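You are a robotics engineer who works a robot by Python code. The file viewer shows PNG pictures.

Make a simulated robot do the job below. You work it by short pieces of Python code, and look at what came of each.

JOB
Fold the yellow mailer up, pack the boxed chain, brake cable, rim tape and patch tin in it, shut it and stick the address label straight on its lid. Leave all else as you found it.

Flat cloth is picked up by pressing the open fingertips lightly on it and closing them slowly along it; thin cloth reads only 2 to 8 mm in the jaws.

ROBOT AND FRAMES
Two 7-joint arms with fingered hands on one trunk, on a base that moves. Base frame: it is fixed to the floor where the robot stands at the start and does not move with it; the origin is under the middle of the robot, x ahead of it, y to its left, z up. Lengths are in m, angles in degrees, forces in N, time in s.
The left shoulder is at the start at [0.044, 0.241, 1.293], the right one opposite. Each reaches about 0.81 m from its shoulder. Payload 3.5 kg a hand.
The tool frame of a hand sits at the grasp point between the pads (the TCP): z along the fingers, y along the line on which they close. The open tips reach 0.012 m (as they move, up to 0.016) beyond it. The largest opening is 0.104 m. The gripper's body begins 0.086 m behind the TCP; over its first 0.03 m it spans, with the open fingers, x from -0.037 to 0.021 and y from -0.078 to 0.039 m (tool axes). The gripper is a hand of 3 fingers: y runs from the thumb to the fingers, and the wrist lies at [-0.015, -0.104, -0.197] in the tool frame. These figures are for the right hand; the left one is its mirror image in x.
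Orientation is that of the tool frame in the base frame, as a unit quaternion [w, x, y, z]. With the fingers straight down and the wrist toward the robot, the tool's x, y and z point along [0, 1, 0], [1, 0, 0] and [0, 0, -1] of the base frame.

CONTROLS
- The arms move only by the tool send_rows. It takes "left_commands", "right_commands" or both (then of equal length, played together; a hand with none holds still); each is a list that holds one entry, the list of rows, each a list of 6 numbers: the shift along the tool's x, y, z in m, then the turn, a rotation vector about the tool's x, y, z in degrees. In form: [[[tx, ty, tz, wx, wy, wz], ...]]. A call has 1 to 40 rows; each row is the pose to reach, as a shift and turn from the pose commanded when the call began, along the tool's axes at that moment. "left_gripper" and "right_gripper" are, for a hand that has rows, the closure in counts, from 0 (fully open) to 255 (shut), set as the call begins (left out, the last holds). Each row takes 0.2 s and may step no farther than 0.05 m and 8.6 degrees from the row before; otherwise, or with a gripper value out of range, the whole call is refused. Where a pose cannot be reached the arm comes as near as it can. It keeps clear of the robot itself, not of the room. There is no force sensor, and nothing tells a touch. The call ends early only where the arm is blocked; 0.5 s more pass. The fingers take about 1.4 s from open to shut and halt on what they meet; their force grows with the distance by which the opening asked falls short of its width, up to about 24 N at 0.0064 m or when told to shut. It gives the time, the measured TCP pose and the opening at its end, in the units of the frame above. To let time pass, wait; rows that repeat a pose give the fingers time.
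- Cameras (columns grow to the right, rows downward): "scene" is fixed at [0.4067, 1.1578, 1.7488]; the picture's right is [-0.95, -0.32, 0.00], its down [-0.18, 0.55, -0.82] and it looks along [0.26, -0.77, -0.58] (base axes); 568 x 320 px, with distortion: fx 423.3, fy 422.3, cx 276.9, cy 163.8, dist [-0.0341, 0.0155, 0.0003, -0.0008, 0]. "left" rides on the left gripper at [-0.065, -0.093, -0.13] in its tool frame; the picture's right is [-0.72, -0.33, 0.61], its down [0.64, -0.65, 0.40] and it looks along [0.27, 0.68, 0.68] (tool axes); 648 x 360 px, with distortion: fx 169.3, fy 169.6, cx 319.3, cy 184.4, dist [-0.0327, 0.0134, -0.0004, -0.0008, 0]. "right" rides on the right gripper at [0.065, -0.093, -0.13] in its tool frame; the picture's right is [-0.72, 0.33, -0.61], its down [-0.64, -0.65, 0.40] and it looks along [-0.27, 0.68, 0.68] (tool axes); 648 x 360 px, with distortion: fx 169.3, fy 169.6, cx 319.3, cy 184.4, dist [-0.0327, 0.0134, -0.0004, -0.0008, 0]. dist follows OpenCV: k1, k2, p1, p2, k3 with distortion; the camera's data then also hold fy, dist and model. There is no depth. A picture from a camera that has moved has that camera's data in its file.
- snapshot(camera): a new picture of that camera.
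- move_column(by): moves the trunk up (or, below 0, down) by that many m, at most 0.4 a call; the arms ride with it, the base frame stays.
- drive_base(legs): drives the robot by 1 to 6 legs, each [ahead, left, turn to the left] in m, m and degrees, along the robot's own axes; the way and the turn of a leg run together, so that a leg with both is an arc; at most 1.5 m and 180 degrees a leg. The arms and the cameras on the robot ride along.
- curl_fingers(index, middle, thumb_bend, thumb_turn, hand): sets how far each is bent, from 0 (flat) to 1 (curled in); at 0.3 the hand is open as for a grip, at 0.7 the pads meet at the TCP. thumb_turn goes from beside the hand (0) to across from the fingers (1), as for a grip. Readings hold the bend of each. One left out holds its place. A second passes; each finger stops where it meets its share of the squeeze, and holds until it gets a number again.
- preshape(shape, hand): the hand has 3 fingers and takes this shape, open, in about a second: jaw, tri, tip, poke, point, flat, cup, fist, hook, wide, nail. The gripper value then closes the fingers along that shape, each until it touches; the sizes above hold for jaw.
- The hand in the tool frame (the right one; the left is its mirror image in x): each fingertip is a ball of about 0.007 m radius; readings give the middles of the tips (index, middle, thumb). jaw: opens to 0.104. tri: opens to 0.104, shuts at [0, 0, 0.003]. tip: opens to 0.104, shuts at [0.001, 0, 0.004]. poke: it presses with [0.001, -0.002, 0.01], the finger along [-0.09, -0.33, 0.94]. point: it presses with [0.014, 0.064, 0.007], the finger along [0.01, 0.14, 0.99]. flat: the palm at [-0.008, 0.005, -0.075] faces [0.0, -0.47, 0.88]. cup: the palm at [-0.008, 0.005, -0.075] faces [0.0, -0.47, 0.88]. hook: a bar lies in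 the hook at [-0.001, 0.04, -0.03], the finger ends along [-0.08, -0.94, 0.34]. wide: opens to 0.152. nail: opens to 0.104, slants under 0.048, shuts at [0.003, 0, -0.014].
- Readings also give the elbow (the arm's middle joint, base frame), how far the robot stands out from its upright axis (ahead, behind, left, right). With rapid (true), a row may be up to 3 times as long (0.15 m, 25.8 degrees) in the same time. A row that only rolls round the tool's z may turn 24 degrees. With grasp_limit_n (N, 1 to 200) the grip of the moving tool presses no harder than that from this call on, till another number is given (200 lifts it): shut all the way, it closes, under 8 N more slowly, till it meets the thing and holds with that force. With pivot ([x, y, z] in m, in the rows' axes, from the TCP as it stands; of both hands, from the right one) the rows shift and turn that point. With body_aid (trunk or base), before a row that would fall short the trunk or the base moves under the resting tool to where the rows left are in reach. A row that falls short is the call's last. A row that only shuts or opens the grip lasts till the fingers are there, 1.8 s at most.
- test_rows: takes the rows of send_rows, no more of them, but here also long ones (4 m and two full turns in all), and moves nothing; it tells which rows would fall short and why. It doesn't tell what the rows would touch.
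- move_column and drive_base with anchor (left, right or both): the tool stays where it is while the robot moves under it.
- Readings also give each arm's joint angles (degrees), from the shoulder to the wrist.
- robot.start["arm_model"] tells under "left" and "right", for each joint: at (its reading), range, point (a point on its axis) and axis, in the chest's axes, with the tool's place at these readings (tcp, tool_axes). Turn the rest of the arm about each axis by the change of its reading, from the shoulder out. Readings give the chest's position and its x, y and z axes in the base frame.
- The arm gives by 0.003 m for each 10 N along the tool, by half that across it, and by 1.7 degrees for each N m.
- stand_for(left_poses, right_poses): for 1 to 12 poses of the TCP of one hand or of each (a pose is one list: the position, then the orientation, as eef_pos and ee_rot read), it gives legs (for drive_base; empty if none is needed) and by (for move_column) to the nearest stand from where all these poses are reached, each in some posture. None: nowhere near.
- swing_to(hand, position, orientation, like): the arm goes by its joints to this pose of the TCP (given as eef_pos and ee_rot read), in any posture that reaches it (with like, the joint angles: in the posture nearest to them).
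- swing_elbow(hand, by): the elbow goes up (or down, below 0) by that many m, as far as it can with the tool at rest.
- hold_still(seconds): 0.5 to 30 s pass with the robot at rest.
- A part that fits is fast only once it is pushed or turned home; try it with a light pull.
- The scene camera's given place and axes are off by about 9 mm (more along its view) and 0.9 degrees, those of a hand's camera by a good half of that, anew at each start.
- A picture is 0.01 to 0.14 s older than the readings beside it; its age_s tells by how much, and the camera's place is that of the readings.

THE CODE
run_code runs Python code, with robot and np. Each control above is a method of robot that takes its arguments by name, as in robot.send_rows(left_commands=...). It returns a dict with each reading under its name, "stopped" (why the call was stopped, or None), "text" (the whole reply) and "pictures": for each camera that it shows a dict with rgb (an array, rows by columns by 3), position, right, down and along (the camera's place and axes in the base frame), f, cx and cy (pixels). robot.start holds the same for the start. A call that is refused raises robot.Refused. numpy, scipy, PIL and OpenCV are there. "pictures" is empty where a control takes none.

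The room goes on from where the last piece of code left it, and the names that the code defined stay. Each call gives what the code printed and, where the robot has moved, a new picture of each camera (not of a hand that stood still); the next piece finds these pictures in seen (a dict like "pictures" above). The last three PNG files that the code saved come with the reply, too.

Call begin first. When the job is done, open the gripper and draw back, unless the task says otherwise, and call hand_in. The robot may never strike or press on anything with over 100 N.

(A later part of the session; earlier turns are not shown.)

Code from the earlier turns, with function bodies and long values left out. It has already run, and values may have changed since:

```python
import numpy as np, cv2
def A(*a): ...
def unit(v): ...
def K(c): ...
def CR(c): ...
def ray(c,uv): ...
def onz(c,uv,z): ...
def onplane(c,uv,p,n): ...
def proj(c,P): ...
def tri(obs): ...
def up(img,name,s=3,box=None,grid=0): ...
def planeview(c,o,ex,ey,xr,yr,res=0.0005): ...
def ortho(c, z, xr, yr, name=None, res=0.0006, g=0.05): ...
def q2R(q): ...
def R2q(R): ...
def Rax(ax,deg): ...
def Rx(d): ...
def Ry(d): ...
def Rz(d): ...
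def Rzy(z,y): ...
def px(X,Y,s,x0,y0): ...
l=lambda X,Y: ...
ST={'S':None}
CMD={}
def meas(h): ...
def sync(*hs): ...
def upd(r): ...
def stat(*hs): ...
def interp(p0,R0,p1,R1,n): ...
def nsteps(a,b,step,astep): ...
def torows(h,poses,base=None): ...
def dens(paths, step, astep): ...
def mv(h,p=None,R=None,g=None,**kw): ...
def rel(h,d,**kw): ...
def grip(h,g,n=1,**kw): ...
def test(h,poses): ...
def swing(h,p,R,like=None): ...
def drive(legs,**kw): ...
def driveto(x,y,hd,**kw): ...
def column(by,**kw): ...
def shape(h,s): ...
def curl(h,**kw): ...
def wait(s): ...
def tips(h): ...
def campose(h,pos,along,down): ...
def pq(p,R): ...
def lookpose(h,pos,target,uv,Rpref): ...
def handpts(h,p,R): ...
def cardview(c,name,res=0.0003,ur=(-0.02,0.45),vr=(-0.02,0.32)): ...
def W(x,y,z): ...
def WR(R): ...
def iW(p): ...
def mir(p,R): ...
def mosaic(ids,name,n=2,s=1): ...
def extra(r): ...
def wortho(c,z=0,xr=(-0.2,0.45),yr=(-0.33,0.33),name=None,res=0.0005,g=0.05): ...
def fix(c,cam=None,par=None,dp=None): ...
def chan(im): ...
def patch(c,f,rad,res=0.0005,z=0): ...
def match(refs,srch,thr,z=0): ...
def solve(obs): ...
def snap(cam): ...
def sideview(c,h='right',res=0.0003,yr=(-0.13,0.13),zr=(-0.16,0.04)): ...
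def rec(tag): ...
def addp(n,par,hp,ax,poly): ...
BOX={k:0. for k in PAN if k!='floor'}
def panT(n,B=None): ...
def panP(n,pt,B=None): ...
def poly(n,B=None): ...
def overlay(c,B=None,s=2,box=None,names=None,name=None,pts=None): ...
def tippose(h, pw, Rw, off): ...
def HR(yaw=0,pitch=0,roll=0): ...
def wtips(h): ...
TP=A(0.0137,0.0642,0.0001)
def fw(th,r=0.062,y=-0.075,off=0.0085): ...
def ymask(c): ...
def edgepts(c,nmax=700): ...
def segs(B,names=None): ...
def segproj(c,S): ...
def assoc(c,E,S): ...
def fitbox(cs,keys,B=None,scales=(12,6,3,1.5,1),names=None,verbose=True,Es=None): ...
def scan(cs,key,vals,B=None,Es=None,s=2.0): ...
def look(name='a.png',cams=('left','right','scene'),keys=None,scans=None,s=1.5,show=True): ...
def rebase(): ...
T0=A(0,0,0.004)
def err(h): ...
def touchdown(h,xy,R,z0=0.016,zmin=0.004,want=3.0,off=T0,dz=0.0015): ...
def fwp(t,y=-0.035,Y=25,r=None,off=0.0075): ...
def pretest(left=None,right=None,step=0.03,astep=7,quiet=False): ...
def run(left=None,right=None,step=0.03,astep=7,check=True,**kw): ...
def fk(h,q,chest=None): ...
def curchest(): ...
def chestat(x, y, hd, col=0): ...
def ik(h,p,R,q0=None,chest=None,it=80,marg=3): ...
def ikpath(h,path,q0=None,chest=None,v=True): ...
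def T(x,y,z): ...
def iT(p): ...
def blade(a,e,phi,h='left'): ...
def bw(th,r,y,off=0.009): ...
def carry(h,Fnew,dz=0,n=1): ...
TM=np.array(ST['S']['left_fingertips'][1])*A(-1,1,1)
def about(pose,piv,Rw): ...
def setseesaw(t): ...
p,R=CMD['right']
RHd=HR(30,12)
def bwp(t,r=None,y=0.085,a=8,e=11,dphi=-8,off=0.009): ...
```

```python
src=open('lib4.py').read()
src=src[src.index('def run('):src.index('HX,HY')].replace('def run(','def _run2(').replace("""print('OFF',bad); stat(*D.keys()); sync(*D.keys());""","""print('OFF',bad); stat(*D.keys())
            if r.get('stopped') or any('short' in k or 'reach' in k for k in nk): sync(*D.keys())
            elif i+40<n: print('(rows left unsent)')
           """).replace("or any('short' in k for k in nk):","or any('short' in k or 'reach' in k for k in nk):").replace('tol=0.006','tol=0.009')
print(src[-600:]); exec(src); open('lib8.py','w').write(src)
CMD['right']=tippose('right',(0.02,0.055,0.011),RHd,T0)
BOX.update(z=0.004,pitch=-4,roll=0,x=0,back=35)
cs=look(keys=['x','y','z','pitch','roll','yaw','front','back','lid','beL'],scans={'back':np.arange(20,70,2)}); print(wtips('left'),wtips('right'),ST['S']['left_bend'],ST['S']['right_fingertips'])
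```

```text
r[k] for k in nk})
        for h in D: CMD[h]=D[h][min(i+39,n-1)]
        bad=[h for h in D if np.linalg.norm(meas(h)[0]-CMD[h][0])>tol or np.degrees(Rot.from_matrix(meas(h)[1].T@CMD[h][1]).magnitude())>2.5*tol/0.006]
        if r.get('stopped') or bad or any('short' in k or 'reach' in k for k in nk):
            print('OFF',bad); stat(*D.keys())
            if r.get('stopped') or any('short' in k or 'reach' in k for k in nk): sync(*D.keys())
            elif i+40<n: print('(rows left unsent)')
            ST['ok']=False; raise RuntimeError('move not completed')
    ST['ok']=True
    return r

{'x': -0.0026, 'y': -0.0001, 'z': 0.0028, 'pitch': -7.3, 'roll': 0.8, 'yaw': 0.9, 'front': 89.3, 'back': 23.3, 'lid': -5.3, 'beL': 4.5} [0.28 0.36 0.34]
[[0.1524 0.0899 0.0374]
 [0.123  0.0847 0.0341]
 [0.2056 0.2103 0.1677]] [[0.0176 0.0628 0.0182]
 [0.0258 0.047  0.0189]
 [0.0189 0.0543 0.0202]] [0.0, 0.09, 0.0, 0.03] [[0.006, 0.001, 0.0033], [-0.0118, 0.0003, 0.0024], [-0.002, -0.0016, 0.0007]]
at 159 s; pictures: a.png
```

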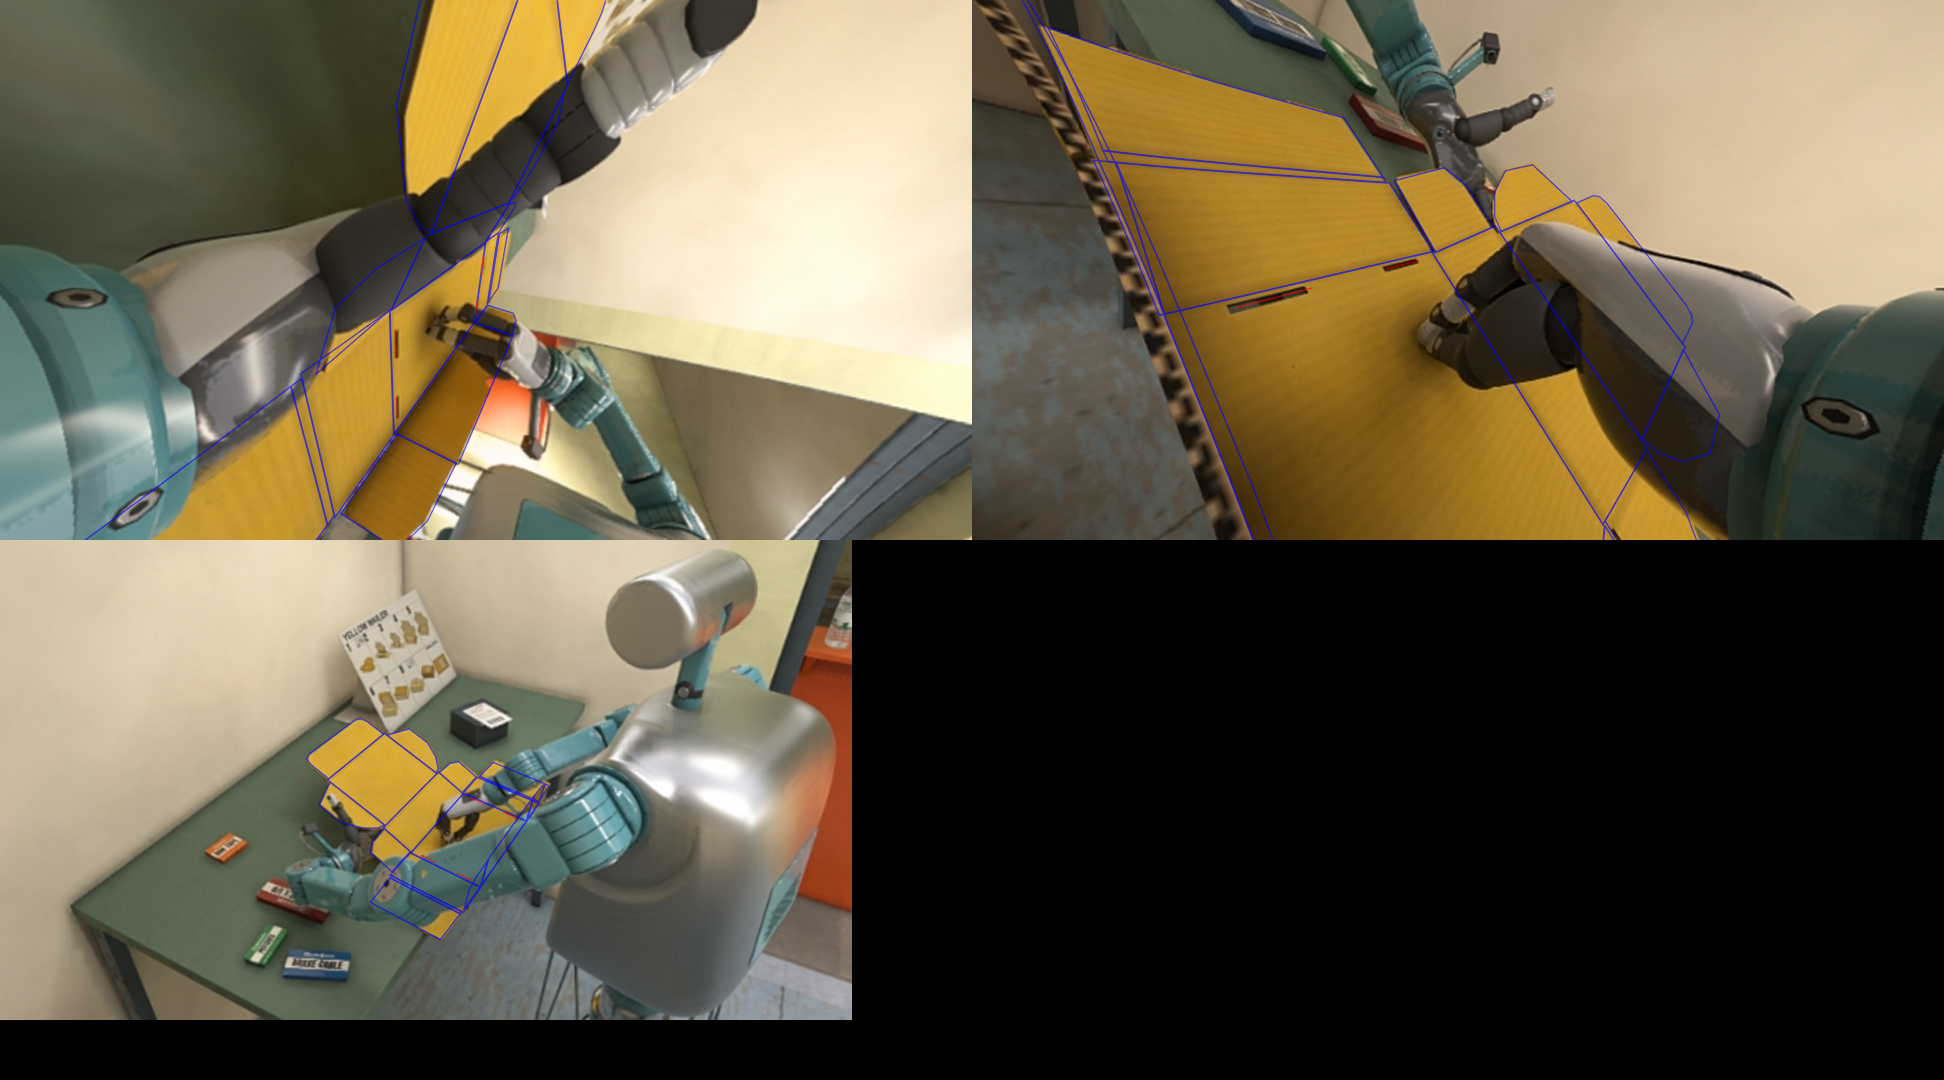

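```python
BOX.update(x=-0.0026);rebase()
run(left=[bwp(58,0.046,off=0.007)],right=[tippose('right',(0.023,0.054,0.005),RHd,T0)],step=0.003,astep=3,tol=0.012); print(err('right'),err('left'))
run(left=[bwp(65,0.045,off=0.007),bwp(75,0.044,off=0.007)],step=0.004,astep=3,tol=0.012); print(err('right'),err('left'))
BOX.update(z=0.0,pitch=0,roll=0,back=65)
cs=look(keys=['x','y','z','pitch','roll','yaw','front','back','lid','beL'],scans={'back':np.arange(30,90,2)}); print(wtips('left'),wtips('right'),ST['S']['left_bend'])
```

```text
frame {'o': array([0.6337, 0.1018, 0.8505]), 'a': -11.499237893787686}
[-0.5  2.6  5.3] [ 3.5  0.6 -1.6]
[-0.7  3.3  3. ] [ 3.6 -0.  -0.7]
{'x': -0.0039, 'y': -0.0003, 'z': -0.001, 'pitch': -1.3, 'roll': 0.1, 'yaw': 0.9, 'front': 91.0, 'back': 63.6, 'lid': -2.7, 'beL': -0.3} [0.26 0.38 0.37]
[[0.1311 0.0877 0.0546]
 [0.1041 0.085  0.0408]
 [0.1408 0.2137 0.1896]] [[0.0209 0.0644 0.0088]
 [0.0284 0.0486 0.0101]
 [0.0223 0.0563 0.0108]] [0.0, 0.1, 0.0, 0.03]
at 163 s; pictures: scene, right, left, a.png
```

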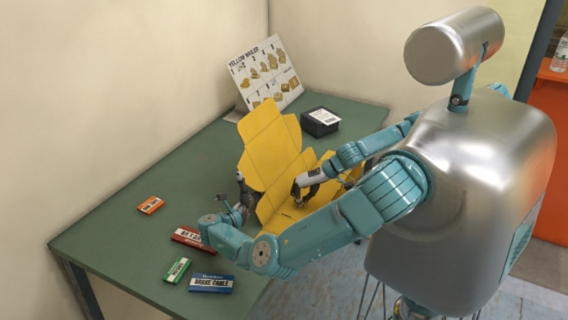

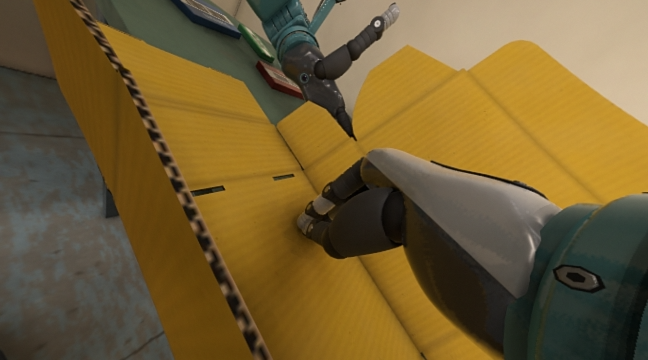

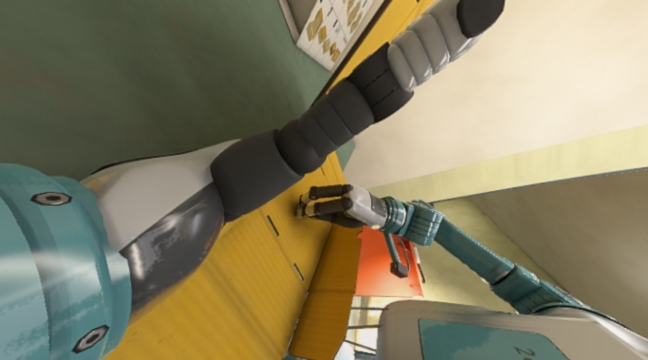

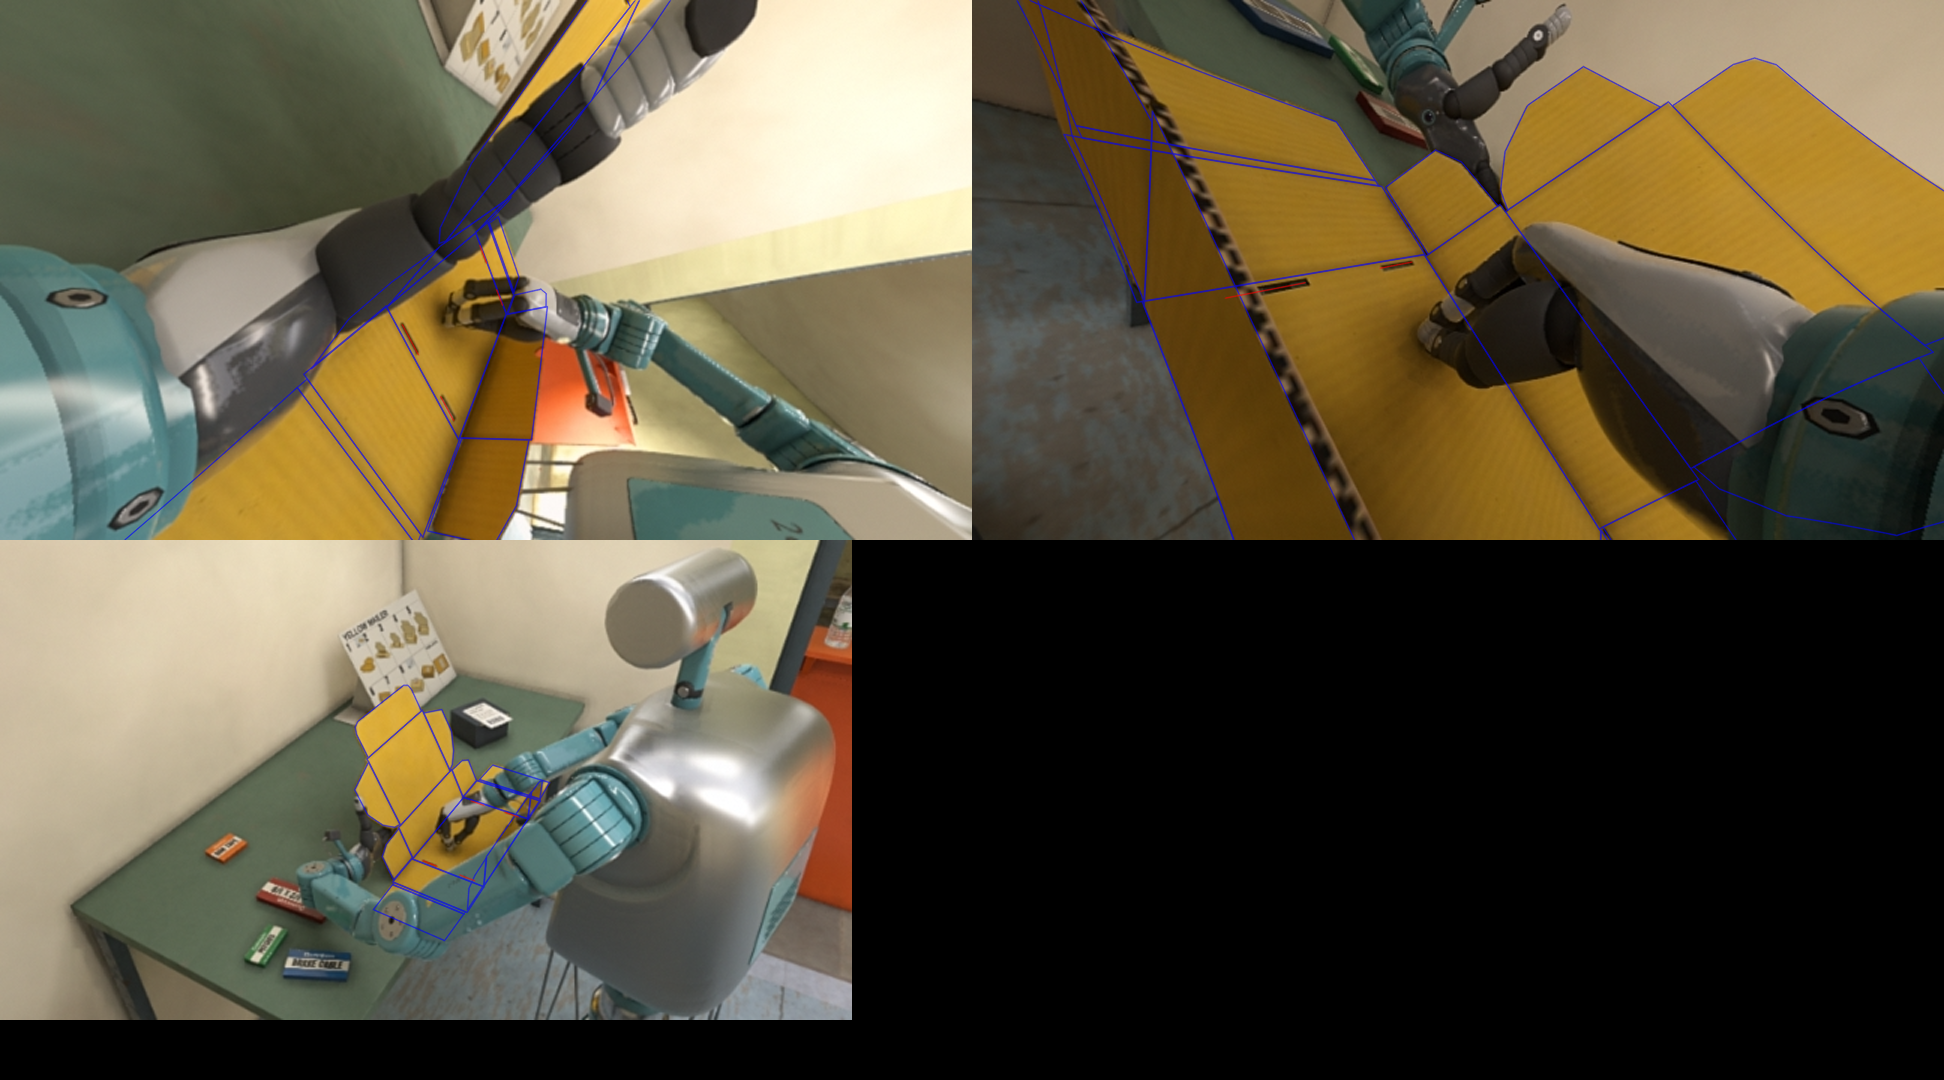

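```python
BOX.update(z=0,pitch=0,roll=0);rebase()
run(left=[bwp(55,0.046,off=0.009,a=6),bwp(40,0.05,off=0.012,a=3),bwp(33,0.068,off=0.012,a=2)],step=0.008,astep=4,tol=0.012); print(err('right'),err('left'))
cs=look(keys=['x','y','yaw','back','lid'],scans={'back':np.arange(20,70,2)},show=False)
def rr(t): return 0.068-(t-40)*0.00004
run(left=[bwp(t,rr(t),off=0.006,a=min(8,2+(t-35)*0.15)) for t in range(40,86,5)],step=0.007,astep=4,tol=0.012); print(err('right'),err('left'))
BOX['back']=80; cs=look(keys=['x','y','yaw','back','lid'],scans={'back':np.arange(60,100,2)},show=False)
run(left=[bwp(t,rr(t),off=0.006,a=8) for t in range(90,116,5)],step=0.007,astep=4,tol=0.012); print(err('right'),err('left'))
BOX['back']=110; cs=look(keys=['x','y','yaw','back','lid'],scans={'back':np.arange(90,125,2)})
```

```text
frame {'o': array([0.6298, 0.1023, 0.8505]), 'a': -10.623451147259368}
[-0.7  3.2  2.9] [ 0.7 -0.8 -1.4]
{'x': 0.0002, 'y': 0.0001, 'yaw': 0.5, 'back': 32.3, 'lid': -3.8} [0.3  0.25 0.38]
[-0.6  3.2  2.9] [ 2.6 -1.  -2. ]
{'x': -0.0001, 'y': -0.0009, 'yaw': 0.2, 'back': 84.6, 'lid': -3.7} [0.18 0.22 0.32]
[-0.8  3.2  2.8] [ 4.9 -0.9  0.5]
{'x': -0.0014, 'y': 0.0003, 'yaw': -0.0, 'back': 112.7, 'lid': -10.5} [0.16 0.17 0.28]
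at 174 s; pictures: scene, left, a.png
```

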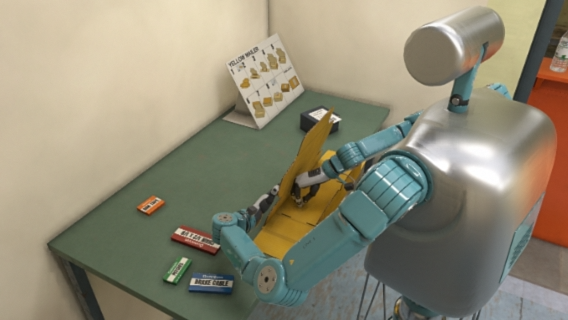

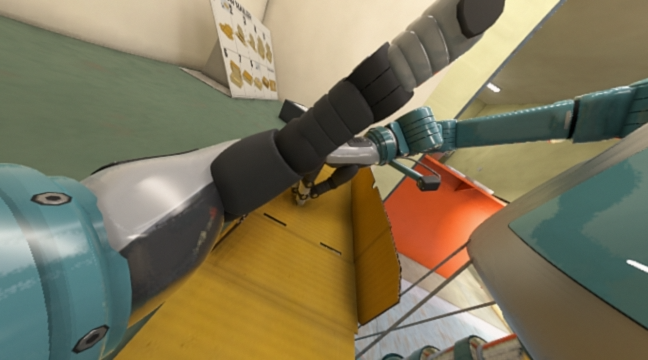

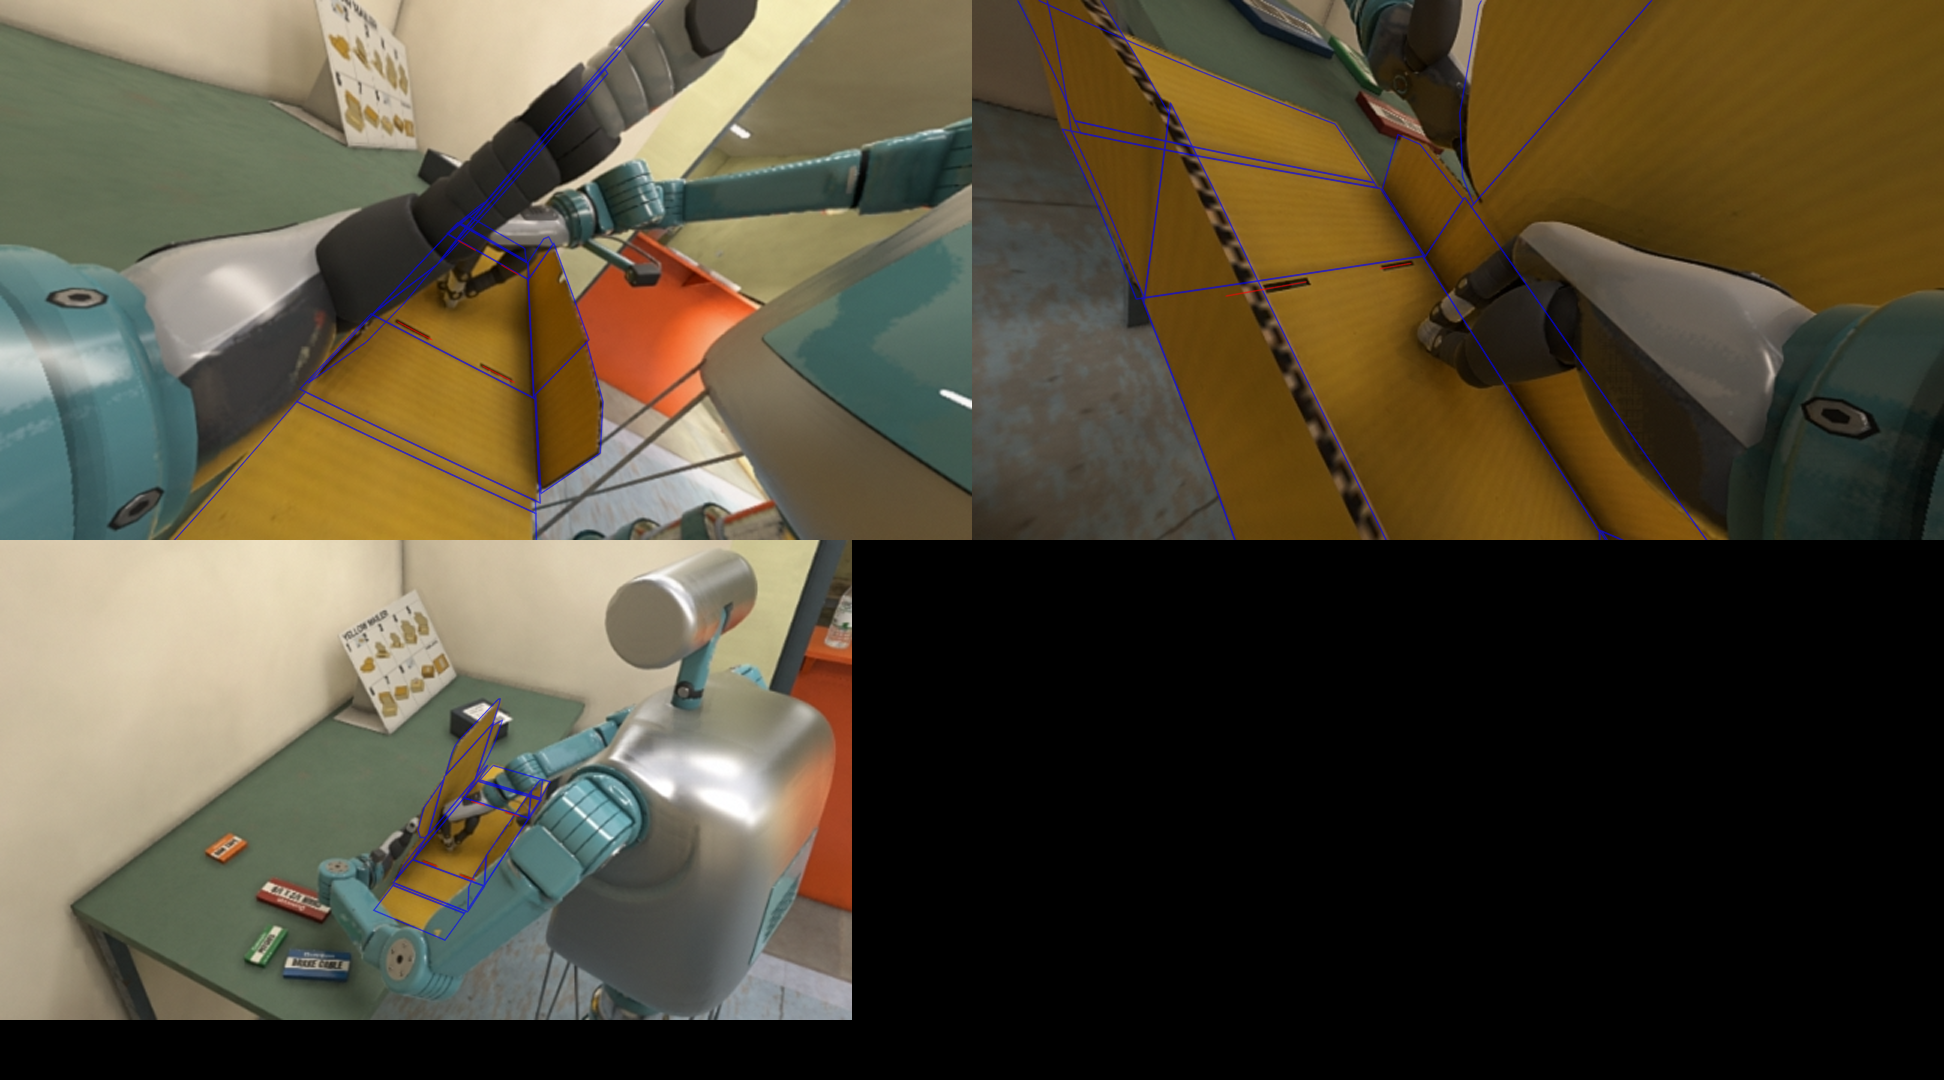

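```python
run(left=[bwp(t,rr(t),off=0.007,a=8) for t in range(110,69,-10)]+[bwp(58,0.066,off=0.01,a=5)],step=0.01,astep=5,tol=0.012); print(err('right'),err('left'))
BOX['lid']=-3
cs=look(keys=['x','y','yaw','back','lid'],scans={'back':np.arange(50,90,2)},show=False)
run(right=[tippose('right',(0.015,0.055,0.05),RHd,T0),tippose('right',(0.0,0.03,0.12),RHd,T0),tippose('right',(-0.09,-0.03,0.13),HR(40,20),T0)],step=0.02)
shape('right','point')
cs=look(keys=['x','y','yaw','front','back','lid']); rebase()
RS=HR(45,50)
ps=[tippose('right',(-0.125,0.0,0.11),HR(45,35),TP),tippose('right',(-0.12,0.04,0.04),RS,TP),tippose('right',(-0.10,0.06,0.012),RS,TP)]
print(pretest(right=ps)); ikpath('right',ps)
```

```text
[-0.6  3.2  2.9] [-0.6  0.6 -1.1]
{'x': -0.0006, 'y': -0.0002, 'yaw': 0.4, 'back': 68.3, 'lid': -2.2} [0.31 0.25 0.35]
{'x': 0.0002, 'y': 0.0005, 'yaw': -0.0, 'front': 90.9, 'back': 69.8, 'lid': -4.2} [0.43 0.43 0.41]
frame {'o': array([0.6301, 0.1027, 0.8505]), 'a': -10.626439128122767}
True
right [  8.  70. -53. 133.  -7.  -1.  47.] err 0.000 elb [-0.48 -0.37  0.28] wr [-0.28 -0.2   0.17]
right [ -7.  43. -42. 106. -17.  24.  36.] err 0.000 elb [-0.5  -0.28  0.17] wr [-0.28 -0.16  0.04]
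right [ -3.  37. -45.  98. -19.  26.  35.] err 0.000 elb [-0.48 -0.25  0.15] wr [-0.26 -0.14  0.01]
at 182 s; pictures: scene, right, left, a.png
```

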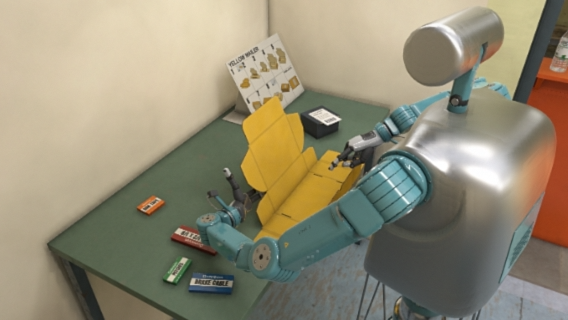

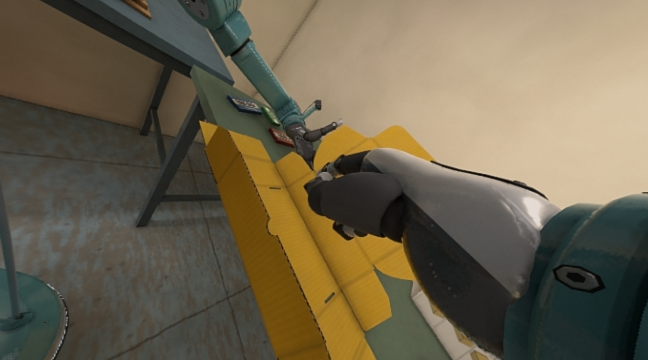

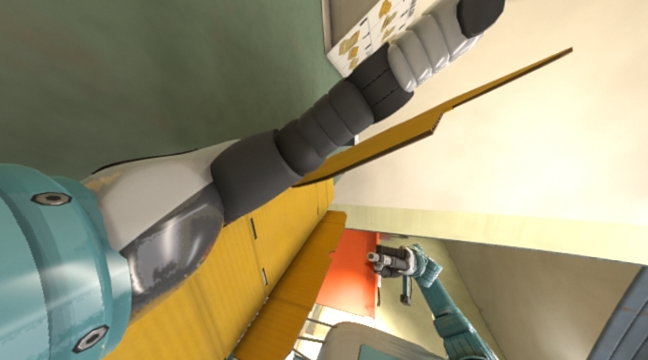

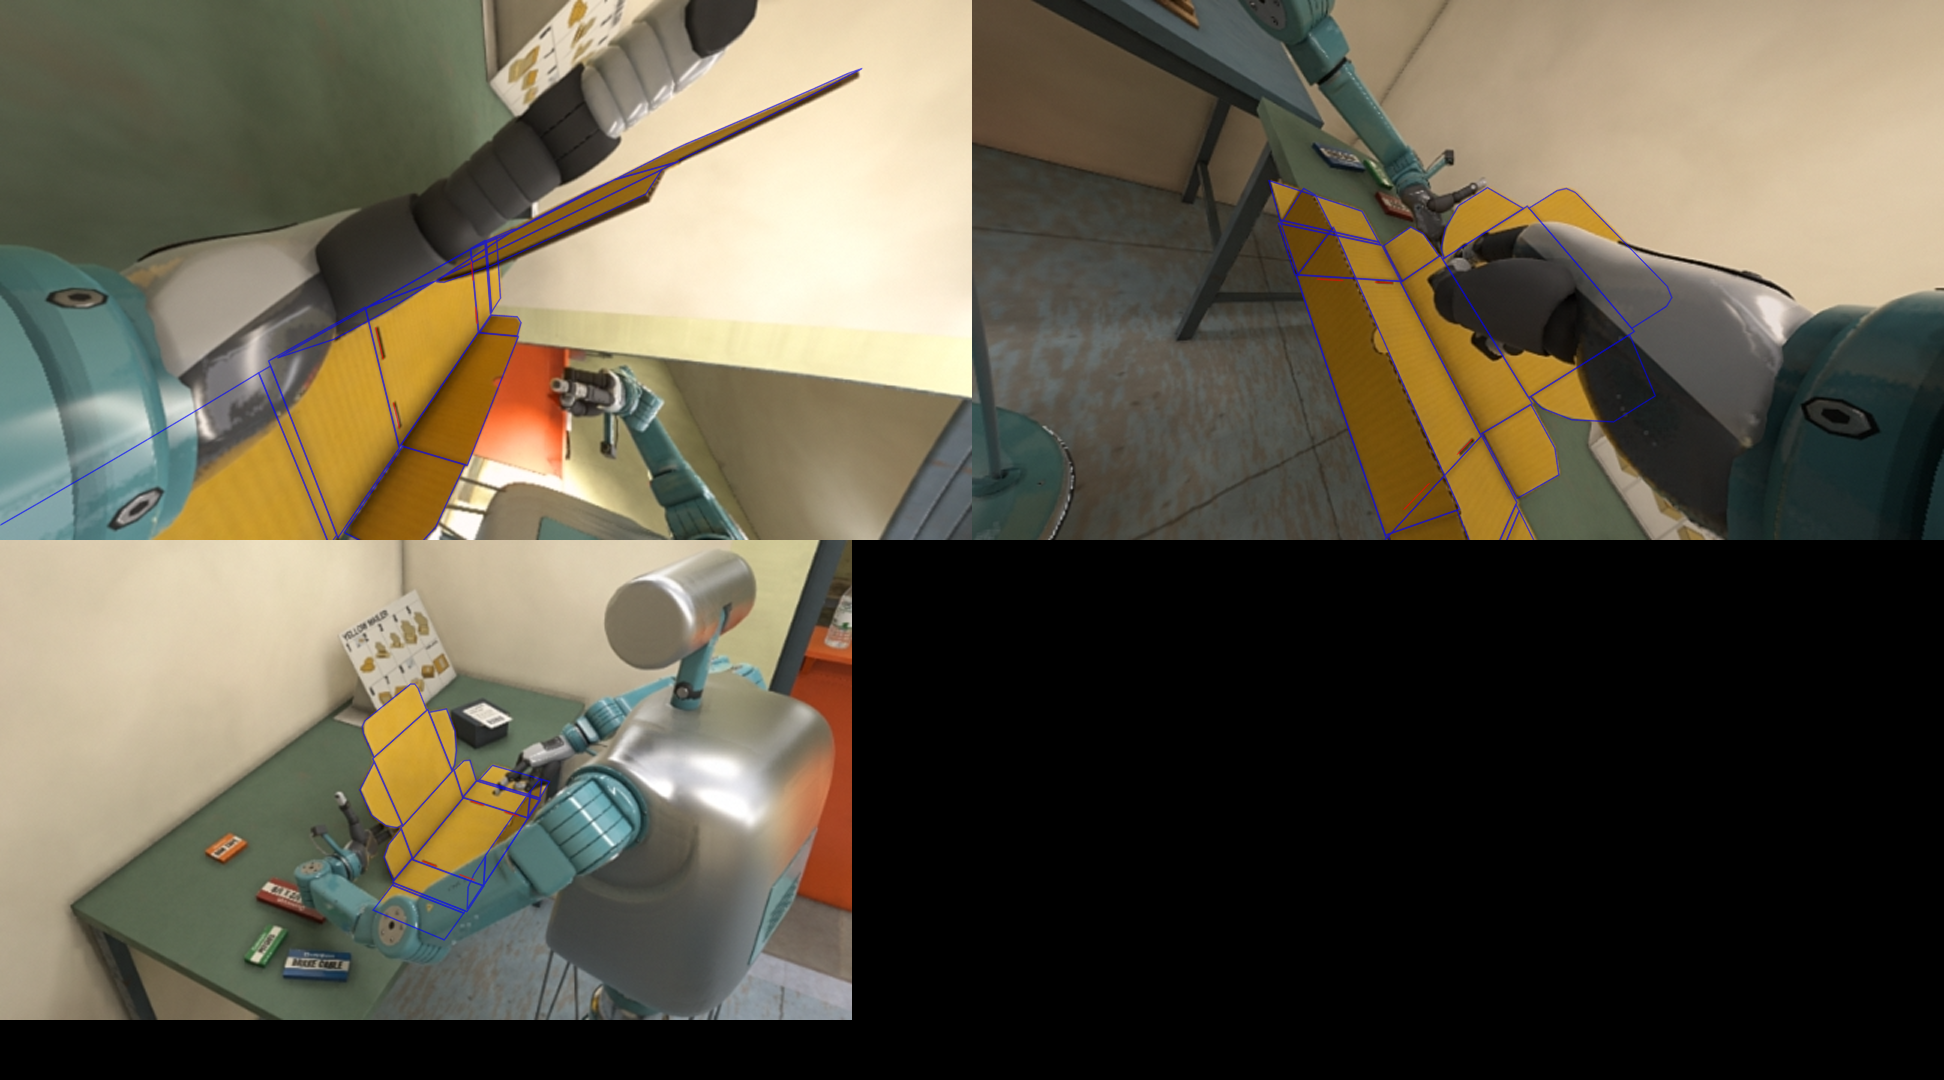

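```python
run(right=ps+[tippose('right',(-0.0915,0.06,0.011),RS,TP)],step=0.02); print(err('right'))
def rr(t): return 0.067-(t-70)*0.00005
run(left=[bwp(t,rr(t),off=0.006,a=8) for t in range(65,101,5)],step=0.007,astep=4); print(err('right'),err('left'))
BOX['back']=98; cs=look(keys=['x','y','yaw','back','lid','front'],scans={'back':np.arange(80,110,2)},show=False)
run(left=[bwp(t,rr(t),off=0.006,a=8) for t in range(105,126,5)],step=0.007,astep=4); print(err('right'),err('left'))
BOX['back']=120; cs=look(keys=['x','y','yaw','back','lid','front'],scans={'back':np.arange(100,130,2)})
```

```text
[ 0.1  0.7 -1.5]
[-0.7 -0.1 -0.9] [ 1.8  0.9 -0. ]
{'x': -0.0004, 'y': -0.0006, 'yaw': 0.8, 'back': 104.6, 'lid': -5.9, 'front': 89.0} [0.38 0.28 0.47]
[-0.7 -0.1 -0.6] [ 0.8 -0.2 -0.5]
{'x': -0.0007, 'y': -0.0012, 'yaw': 0.7, 'back': 127.8, 'lid': -3.8, 'front': 90.9} [0.33 0.45 0.45]
at 191 s; pictures: scene, right, left, a.png
```

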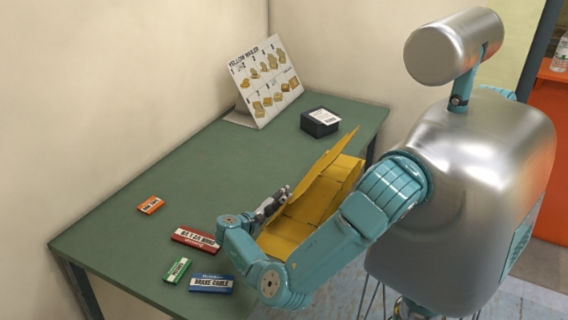

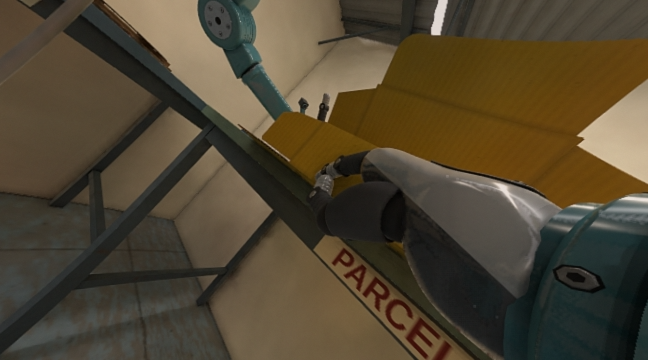

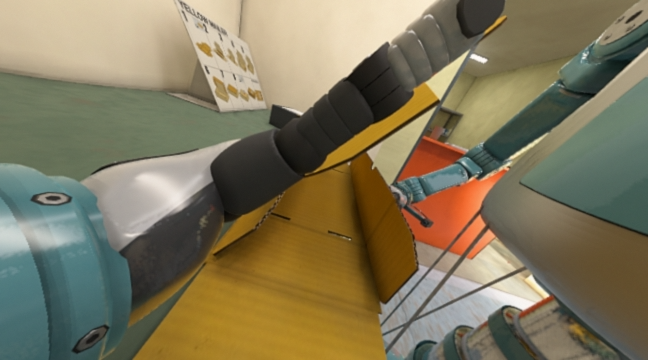

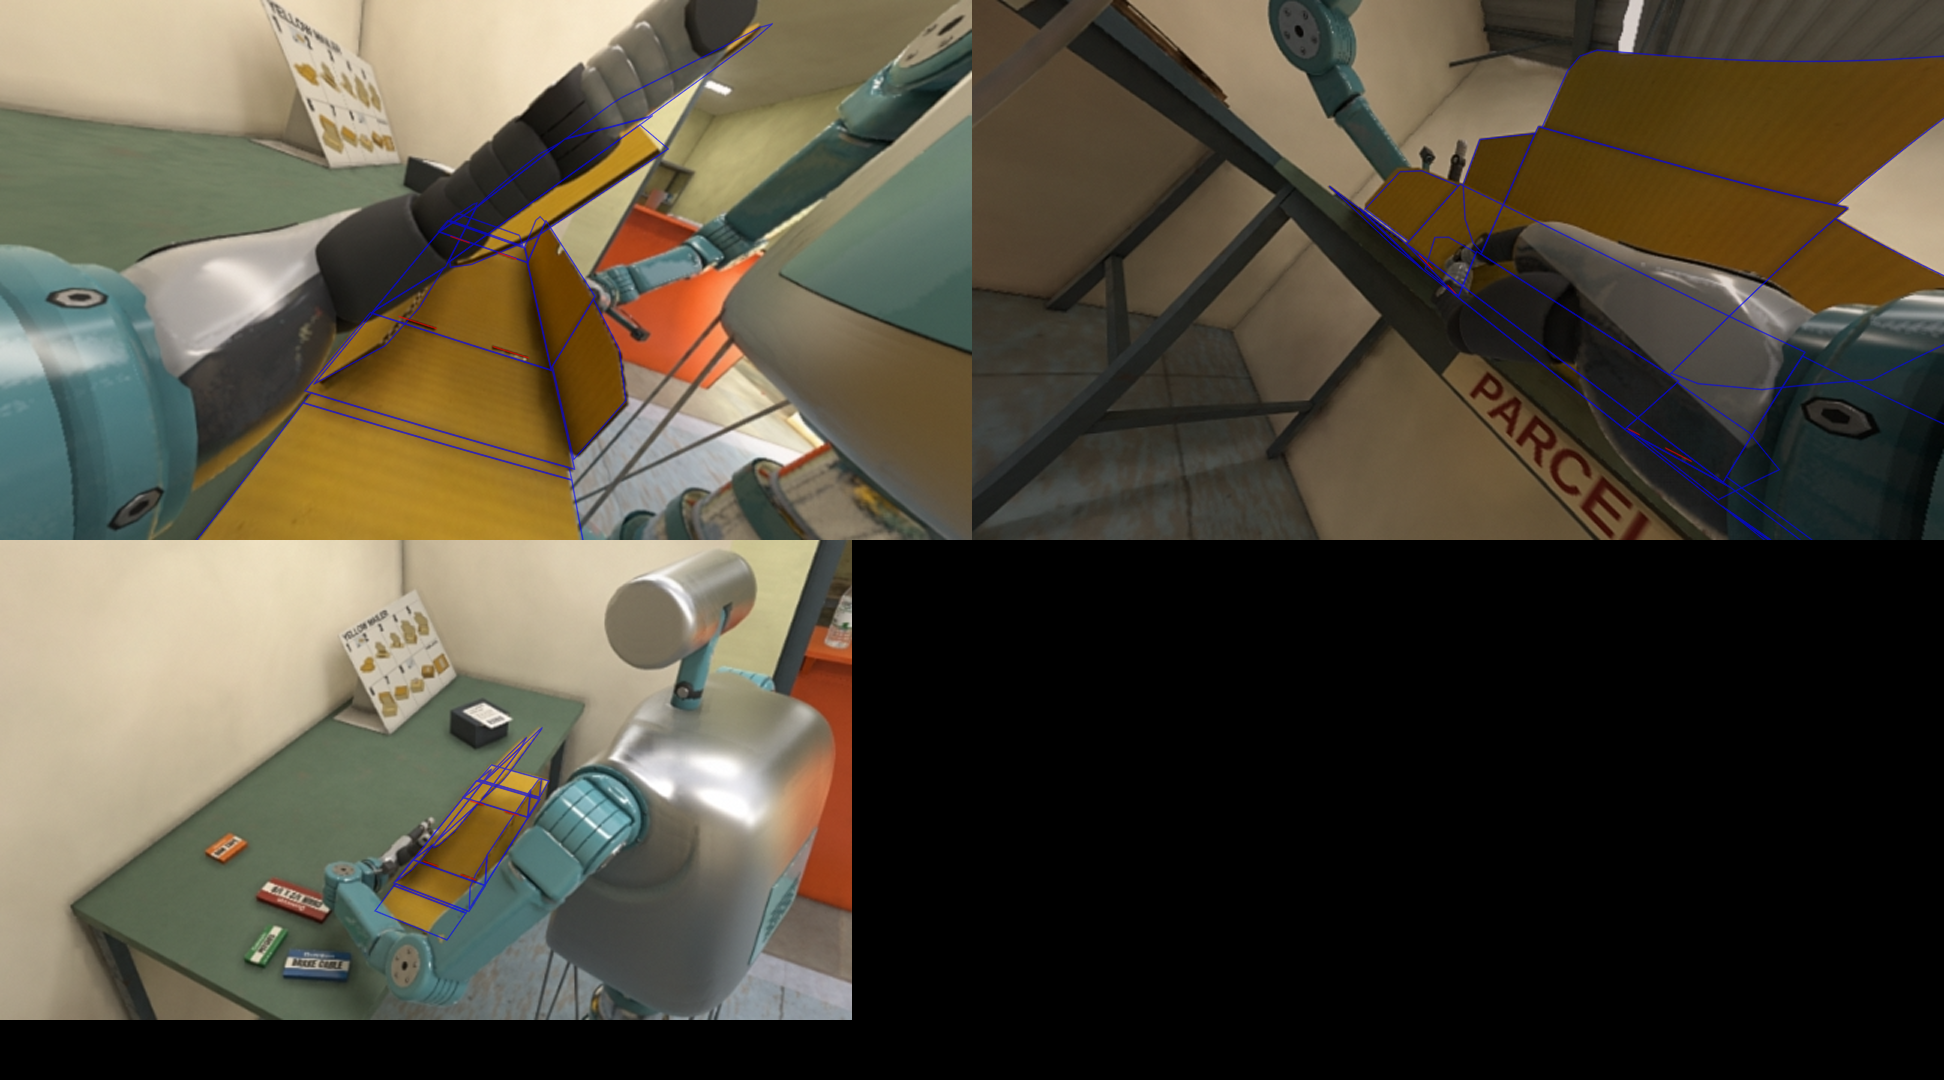

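```python
run(left=[bwp(t,rr(t),off=0.007,a=8) for t in range(120,79,-5)]+[bwp(70,0.067,off=0.01,a=8)],step=0.01,astep=5); print(err('right'),err('left'))
BOX['back']=85; cs=look(keys=['x','y','yaw','back','lid','front'],scans={'back':np.arange(70,100,1)})
```

```text
[ 0.3  1.2 -0.2] [ 0.8 -0.1 -0.7]
{'x': -0.0055, 'y': -0.0004, 'yaw': 0.8, 'back': 81.1, 'lid': 3.9, 'front': 93.0} [0.37 0.41 0.5 ]
at 195 s; pictures: scene, left, a.png
```

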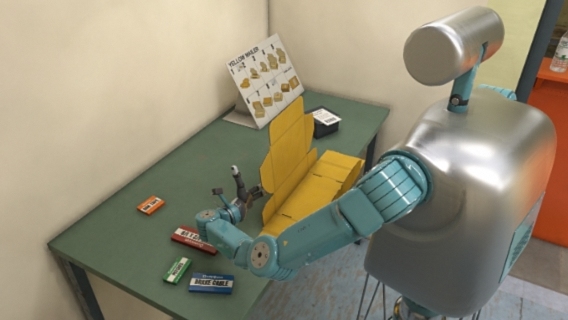

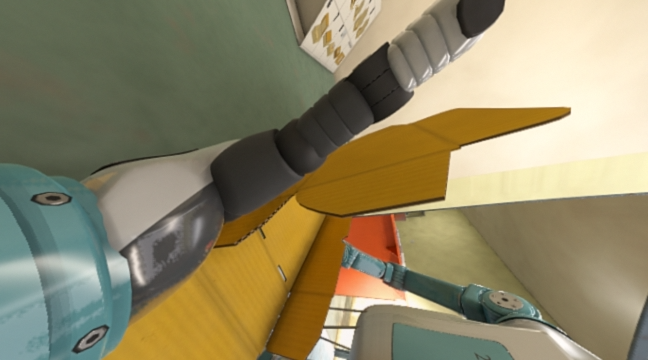

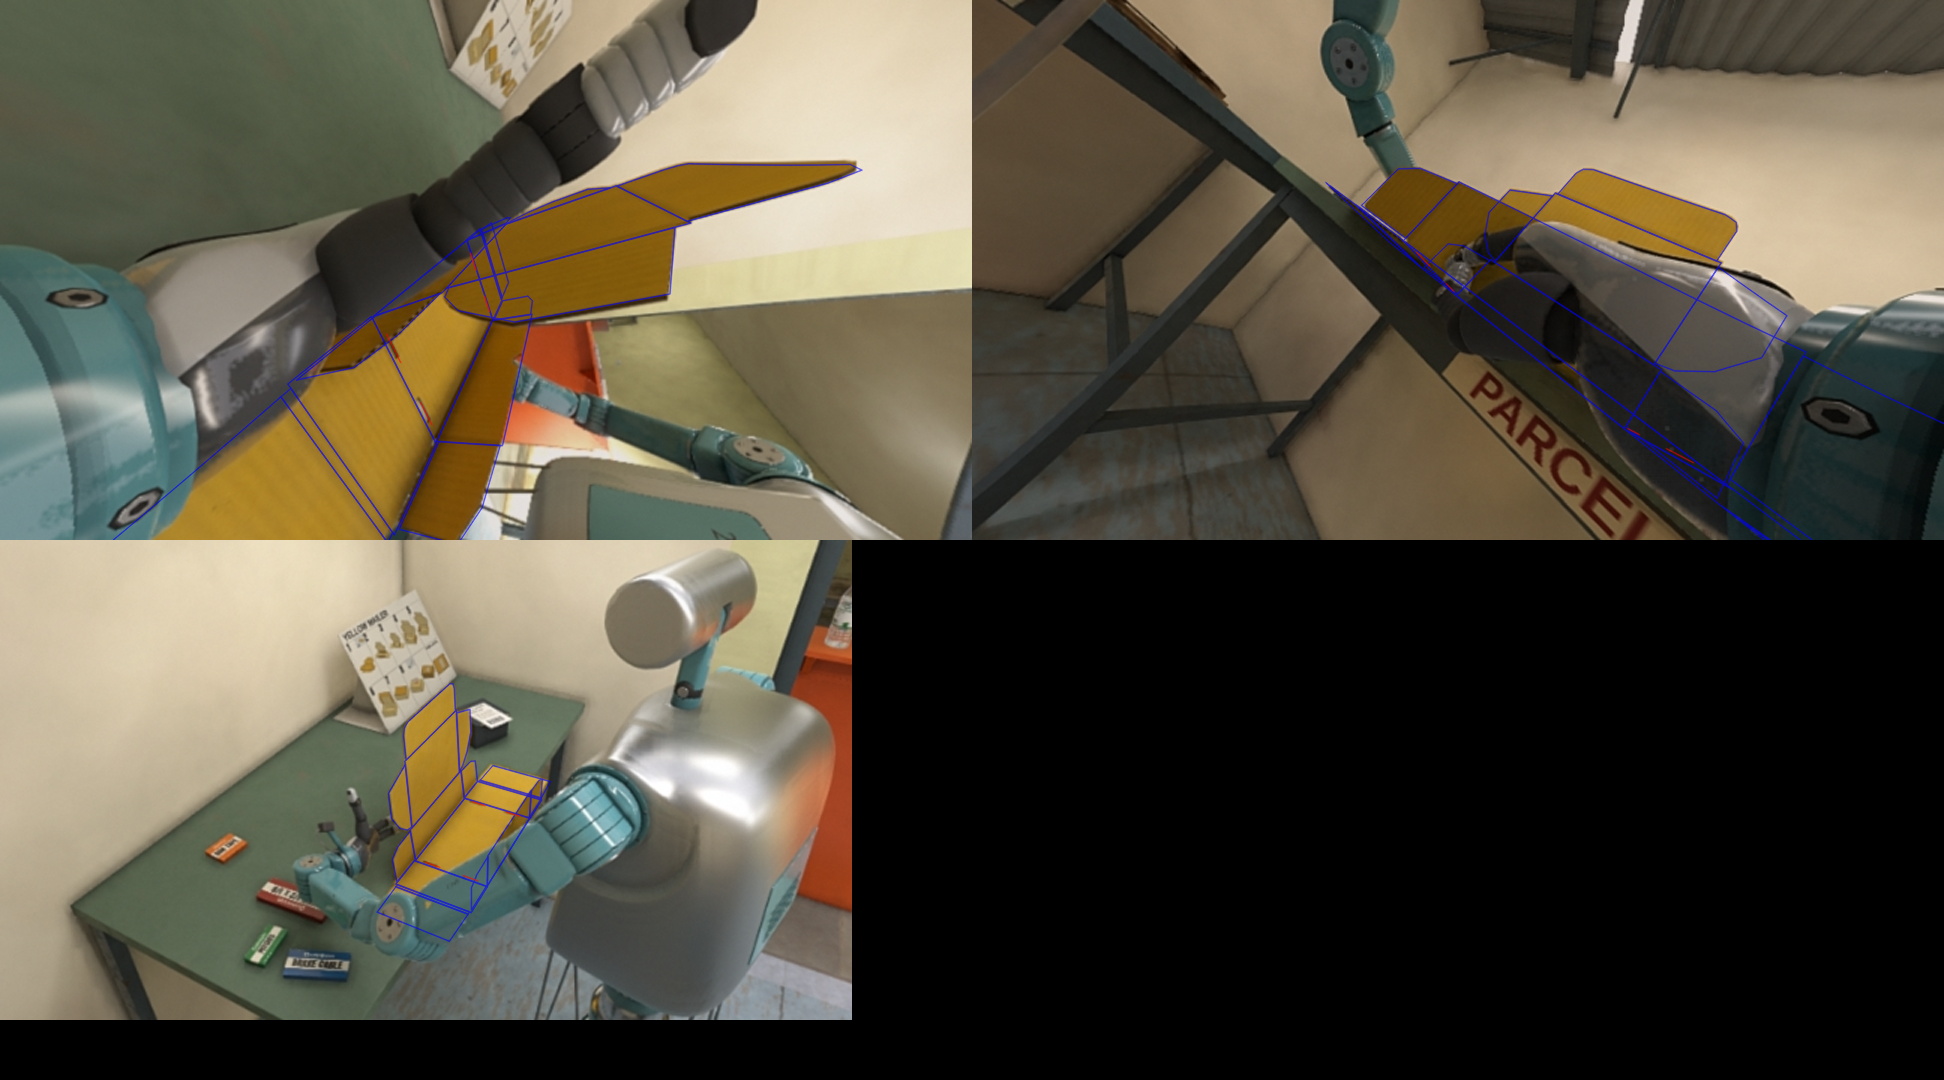

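```python
BOX.update(x=-0.001,y=-0.0005,lid=0,back=85,front=91)
run(left=[bwp(t,rr(t),off=0.006,a=8) for t in list(range(80,126,5))+[129.5]],step=0.007,astep=4); print(err('right'),err('left'))
BOX['back']=130; cs=look(keys=['x','y','yaw','back','lid','front'],show=False)
run(left=[bwp(t,rr(t),off=0.007,a=8) for t in range(125,79,-5)]+[bwp(72,0.067,off=0.01,a=8)],step=0.01,astep=5); print(err('right'),err('left'))
run(right=[tippose('right',(-0.125,0.04,0.04),RS,TP),tippose('right',(-0.125,-0.02,0.13),HR(45,35),TP),tippose('right',(-0.06,-0.12,0.15),HR(25,15),T0)])
BOX.update(back=88,lid=0); cs=look(keys=['x','y','yaw','back','lid','front'],scans={'back':np.arange(70,100,1)})
```

```text
[-0.1  1.3 -0.1] [0.6 0.6 0.4]
{'x': -0.0024, 'y': -0.0004, 'yaw': 0.8, 'back': 131.6, 'lid': -2.7, 'front': 90.0} [0.25 0.44 0.42]
[ 0.3  1.2 -0.2] [ 0.8 -1.4 -0.5]
{'x': -0.0013, 'y': -0.0017, 'yaw': 1.5, 'back': 93.2, 'lid': 1.0, 'front': 90.9} [0.39 0.32 0.43]
at 207 s; pictures: scene, right, left, a.png
```

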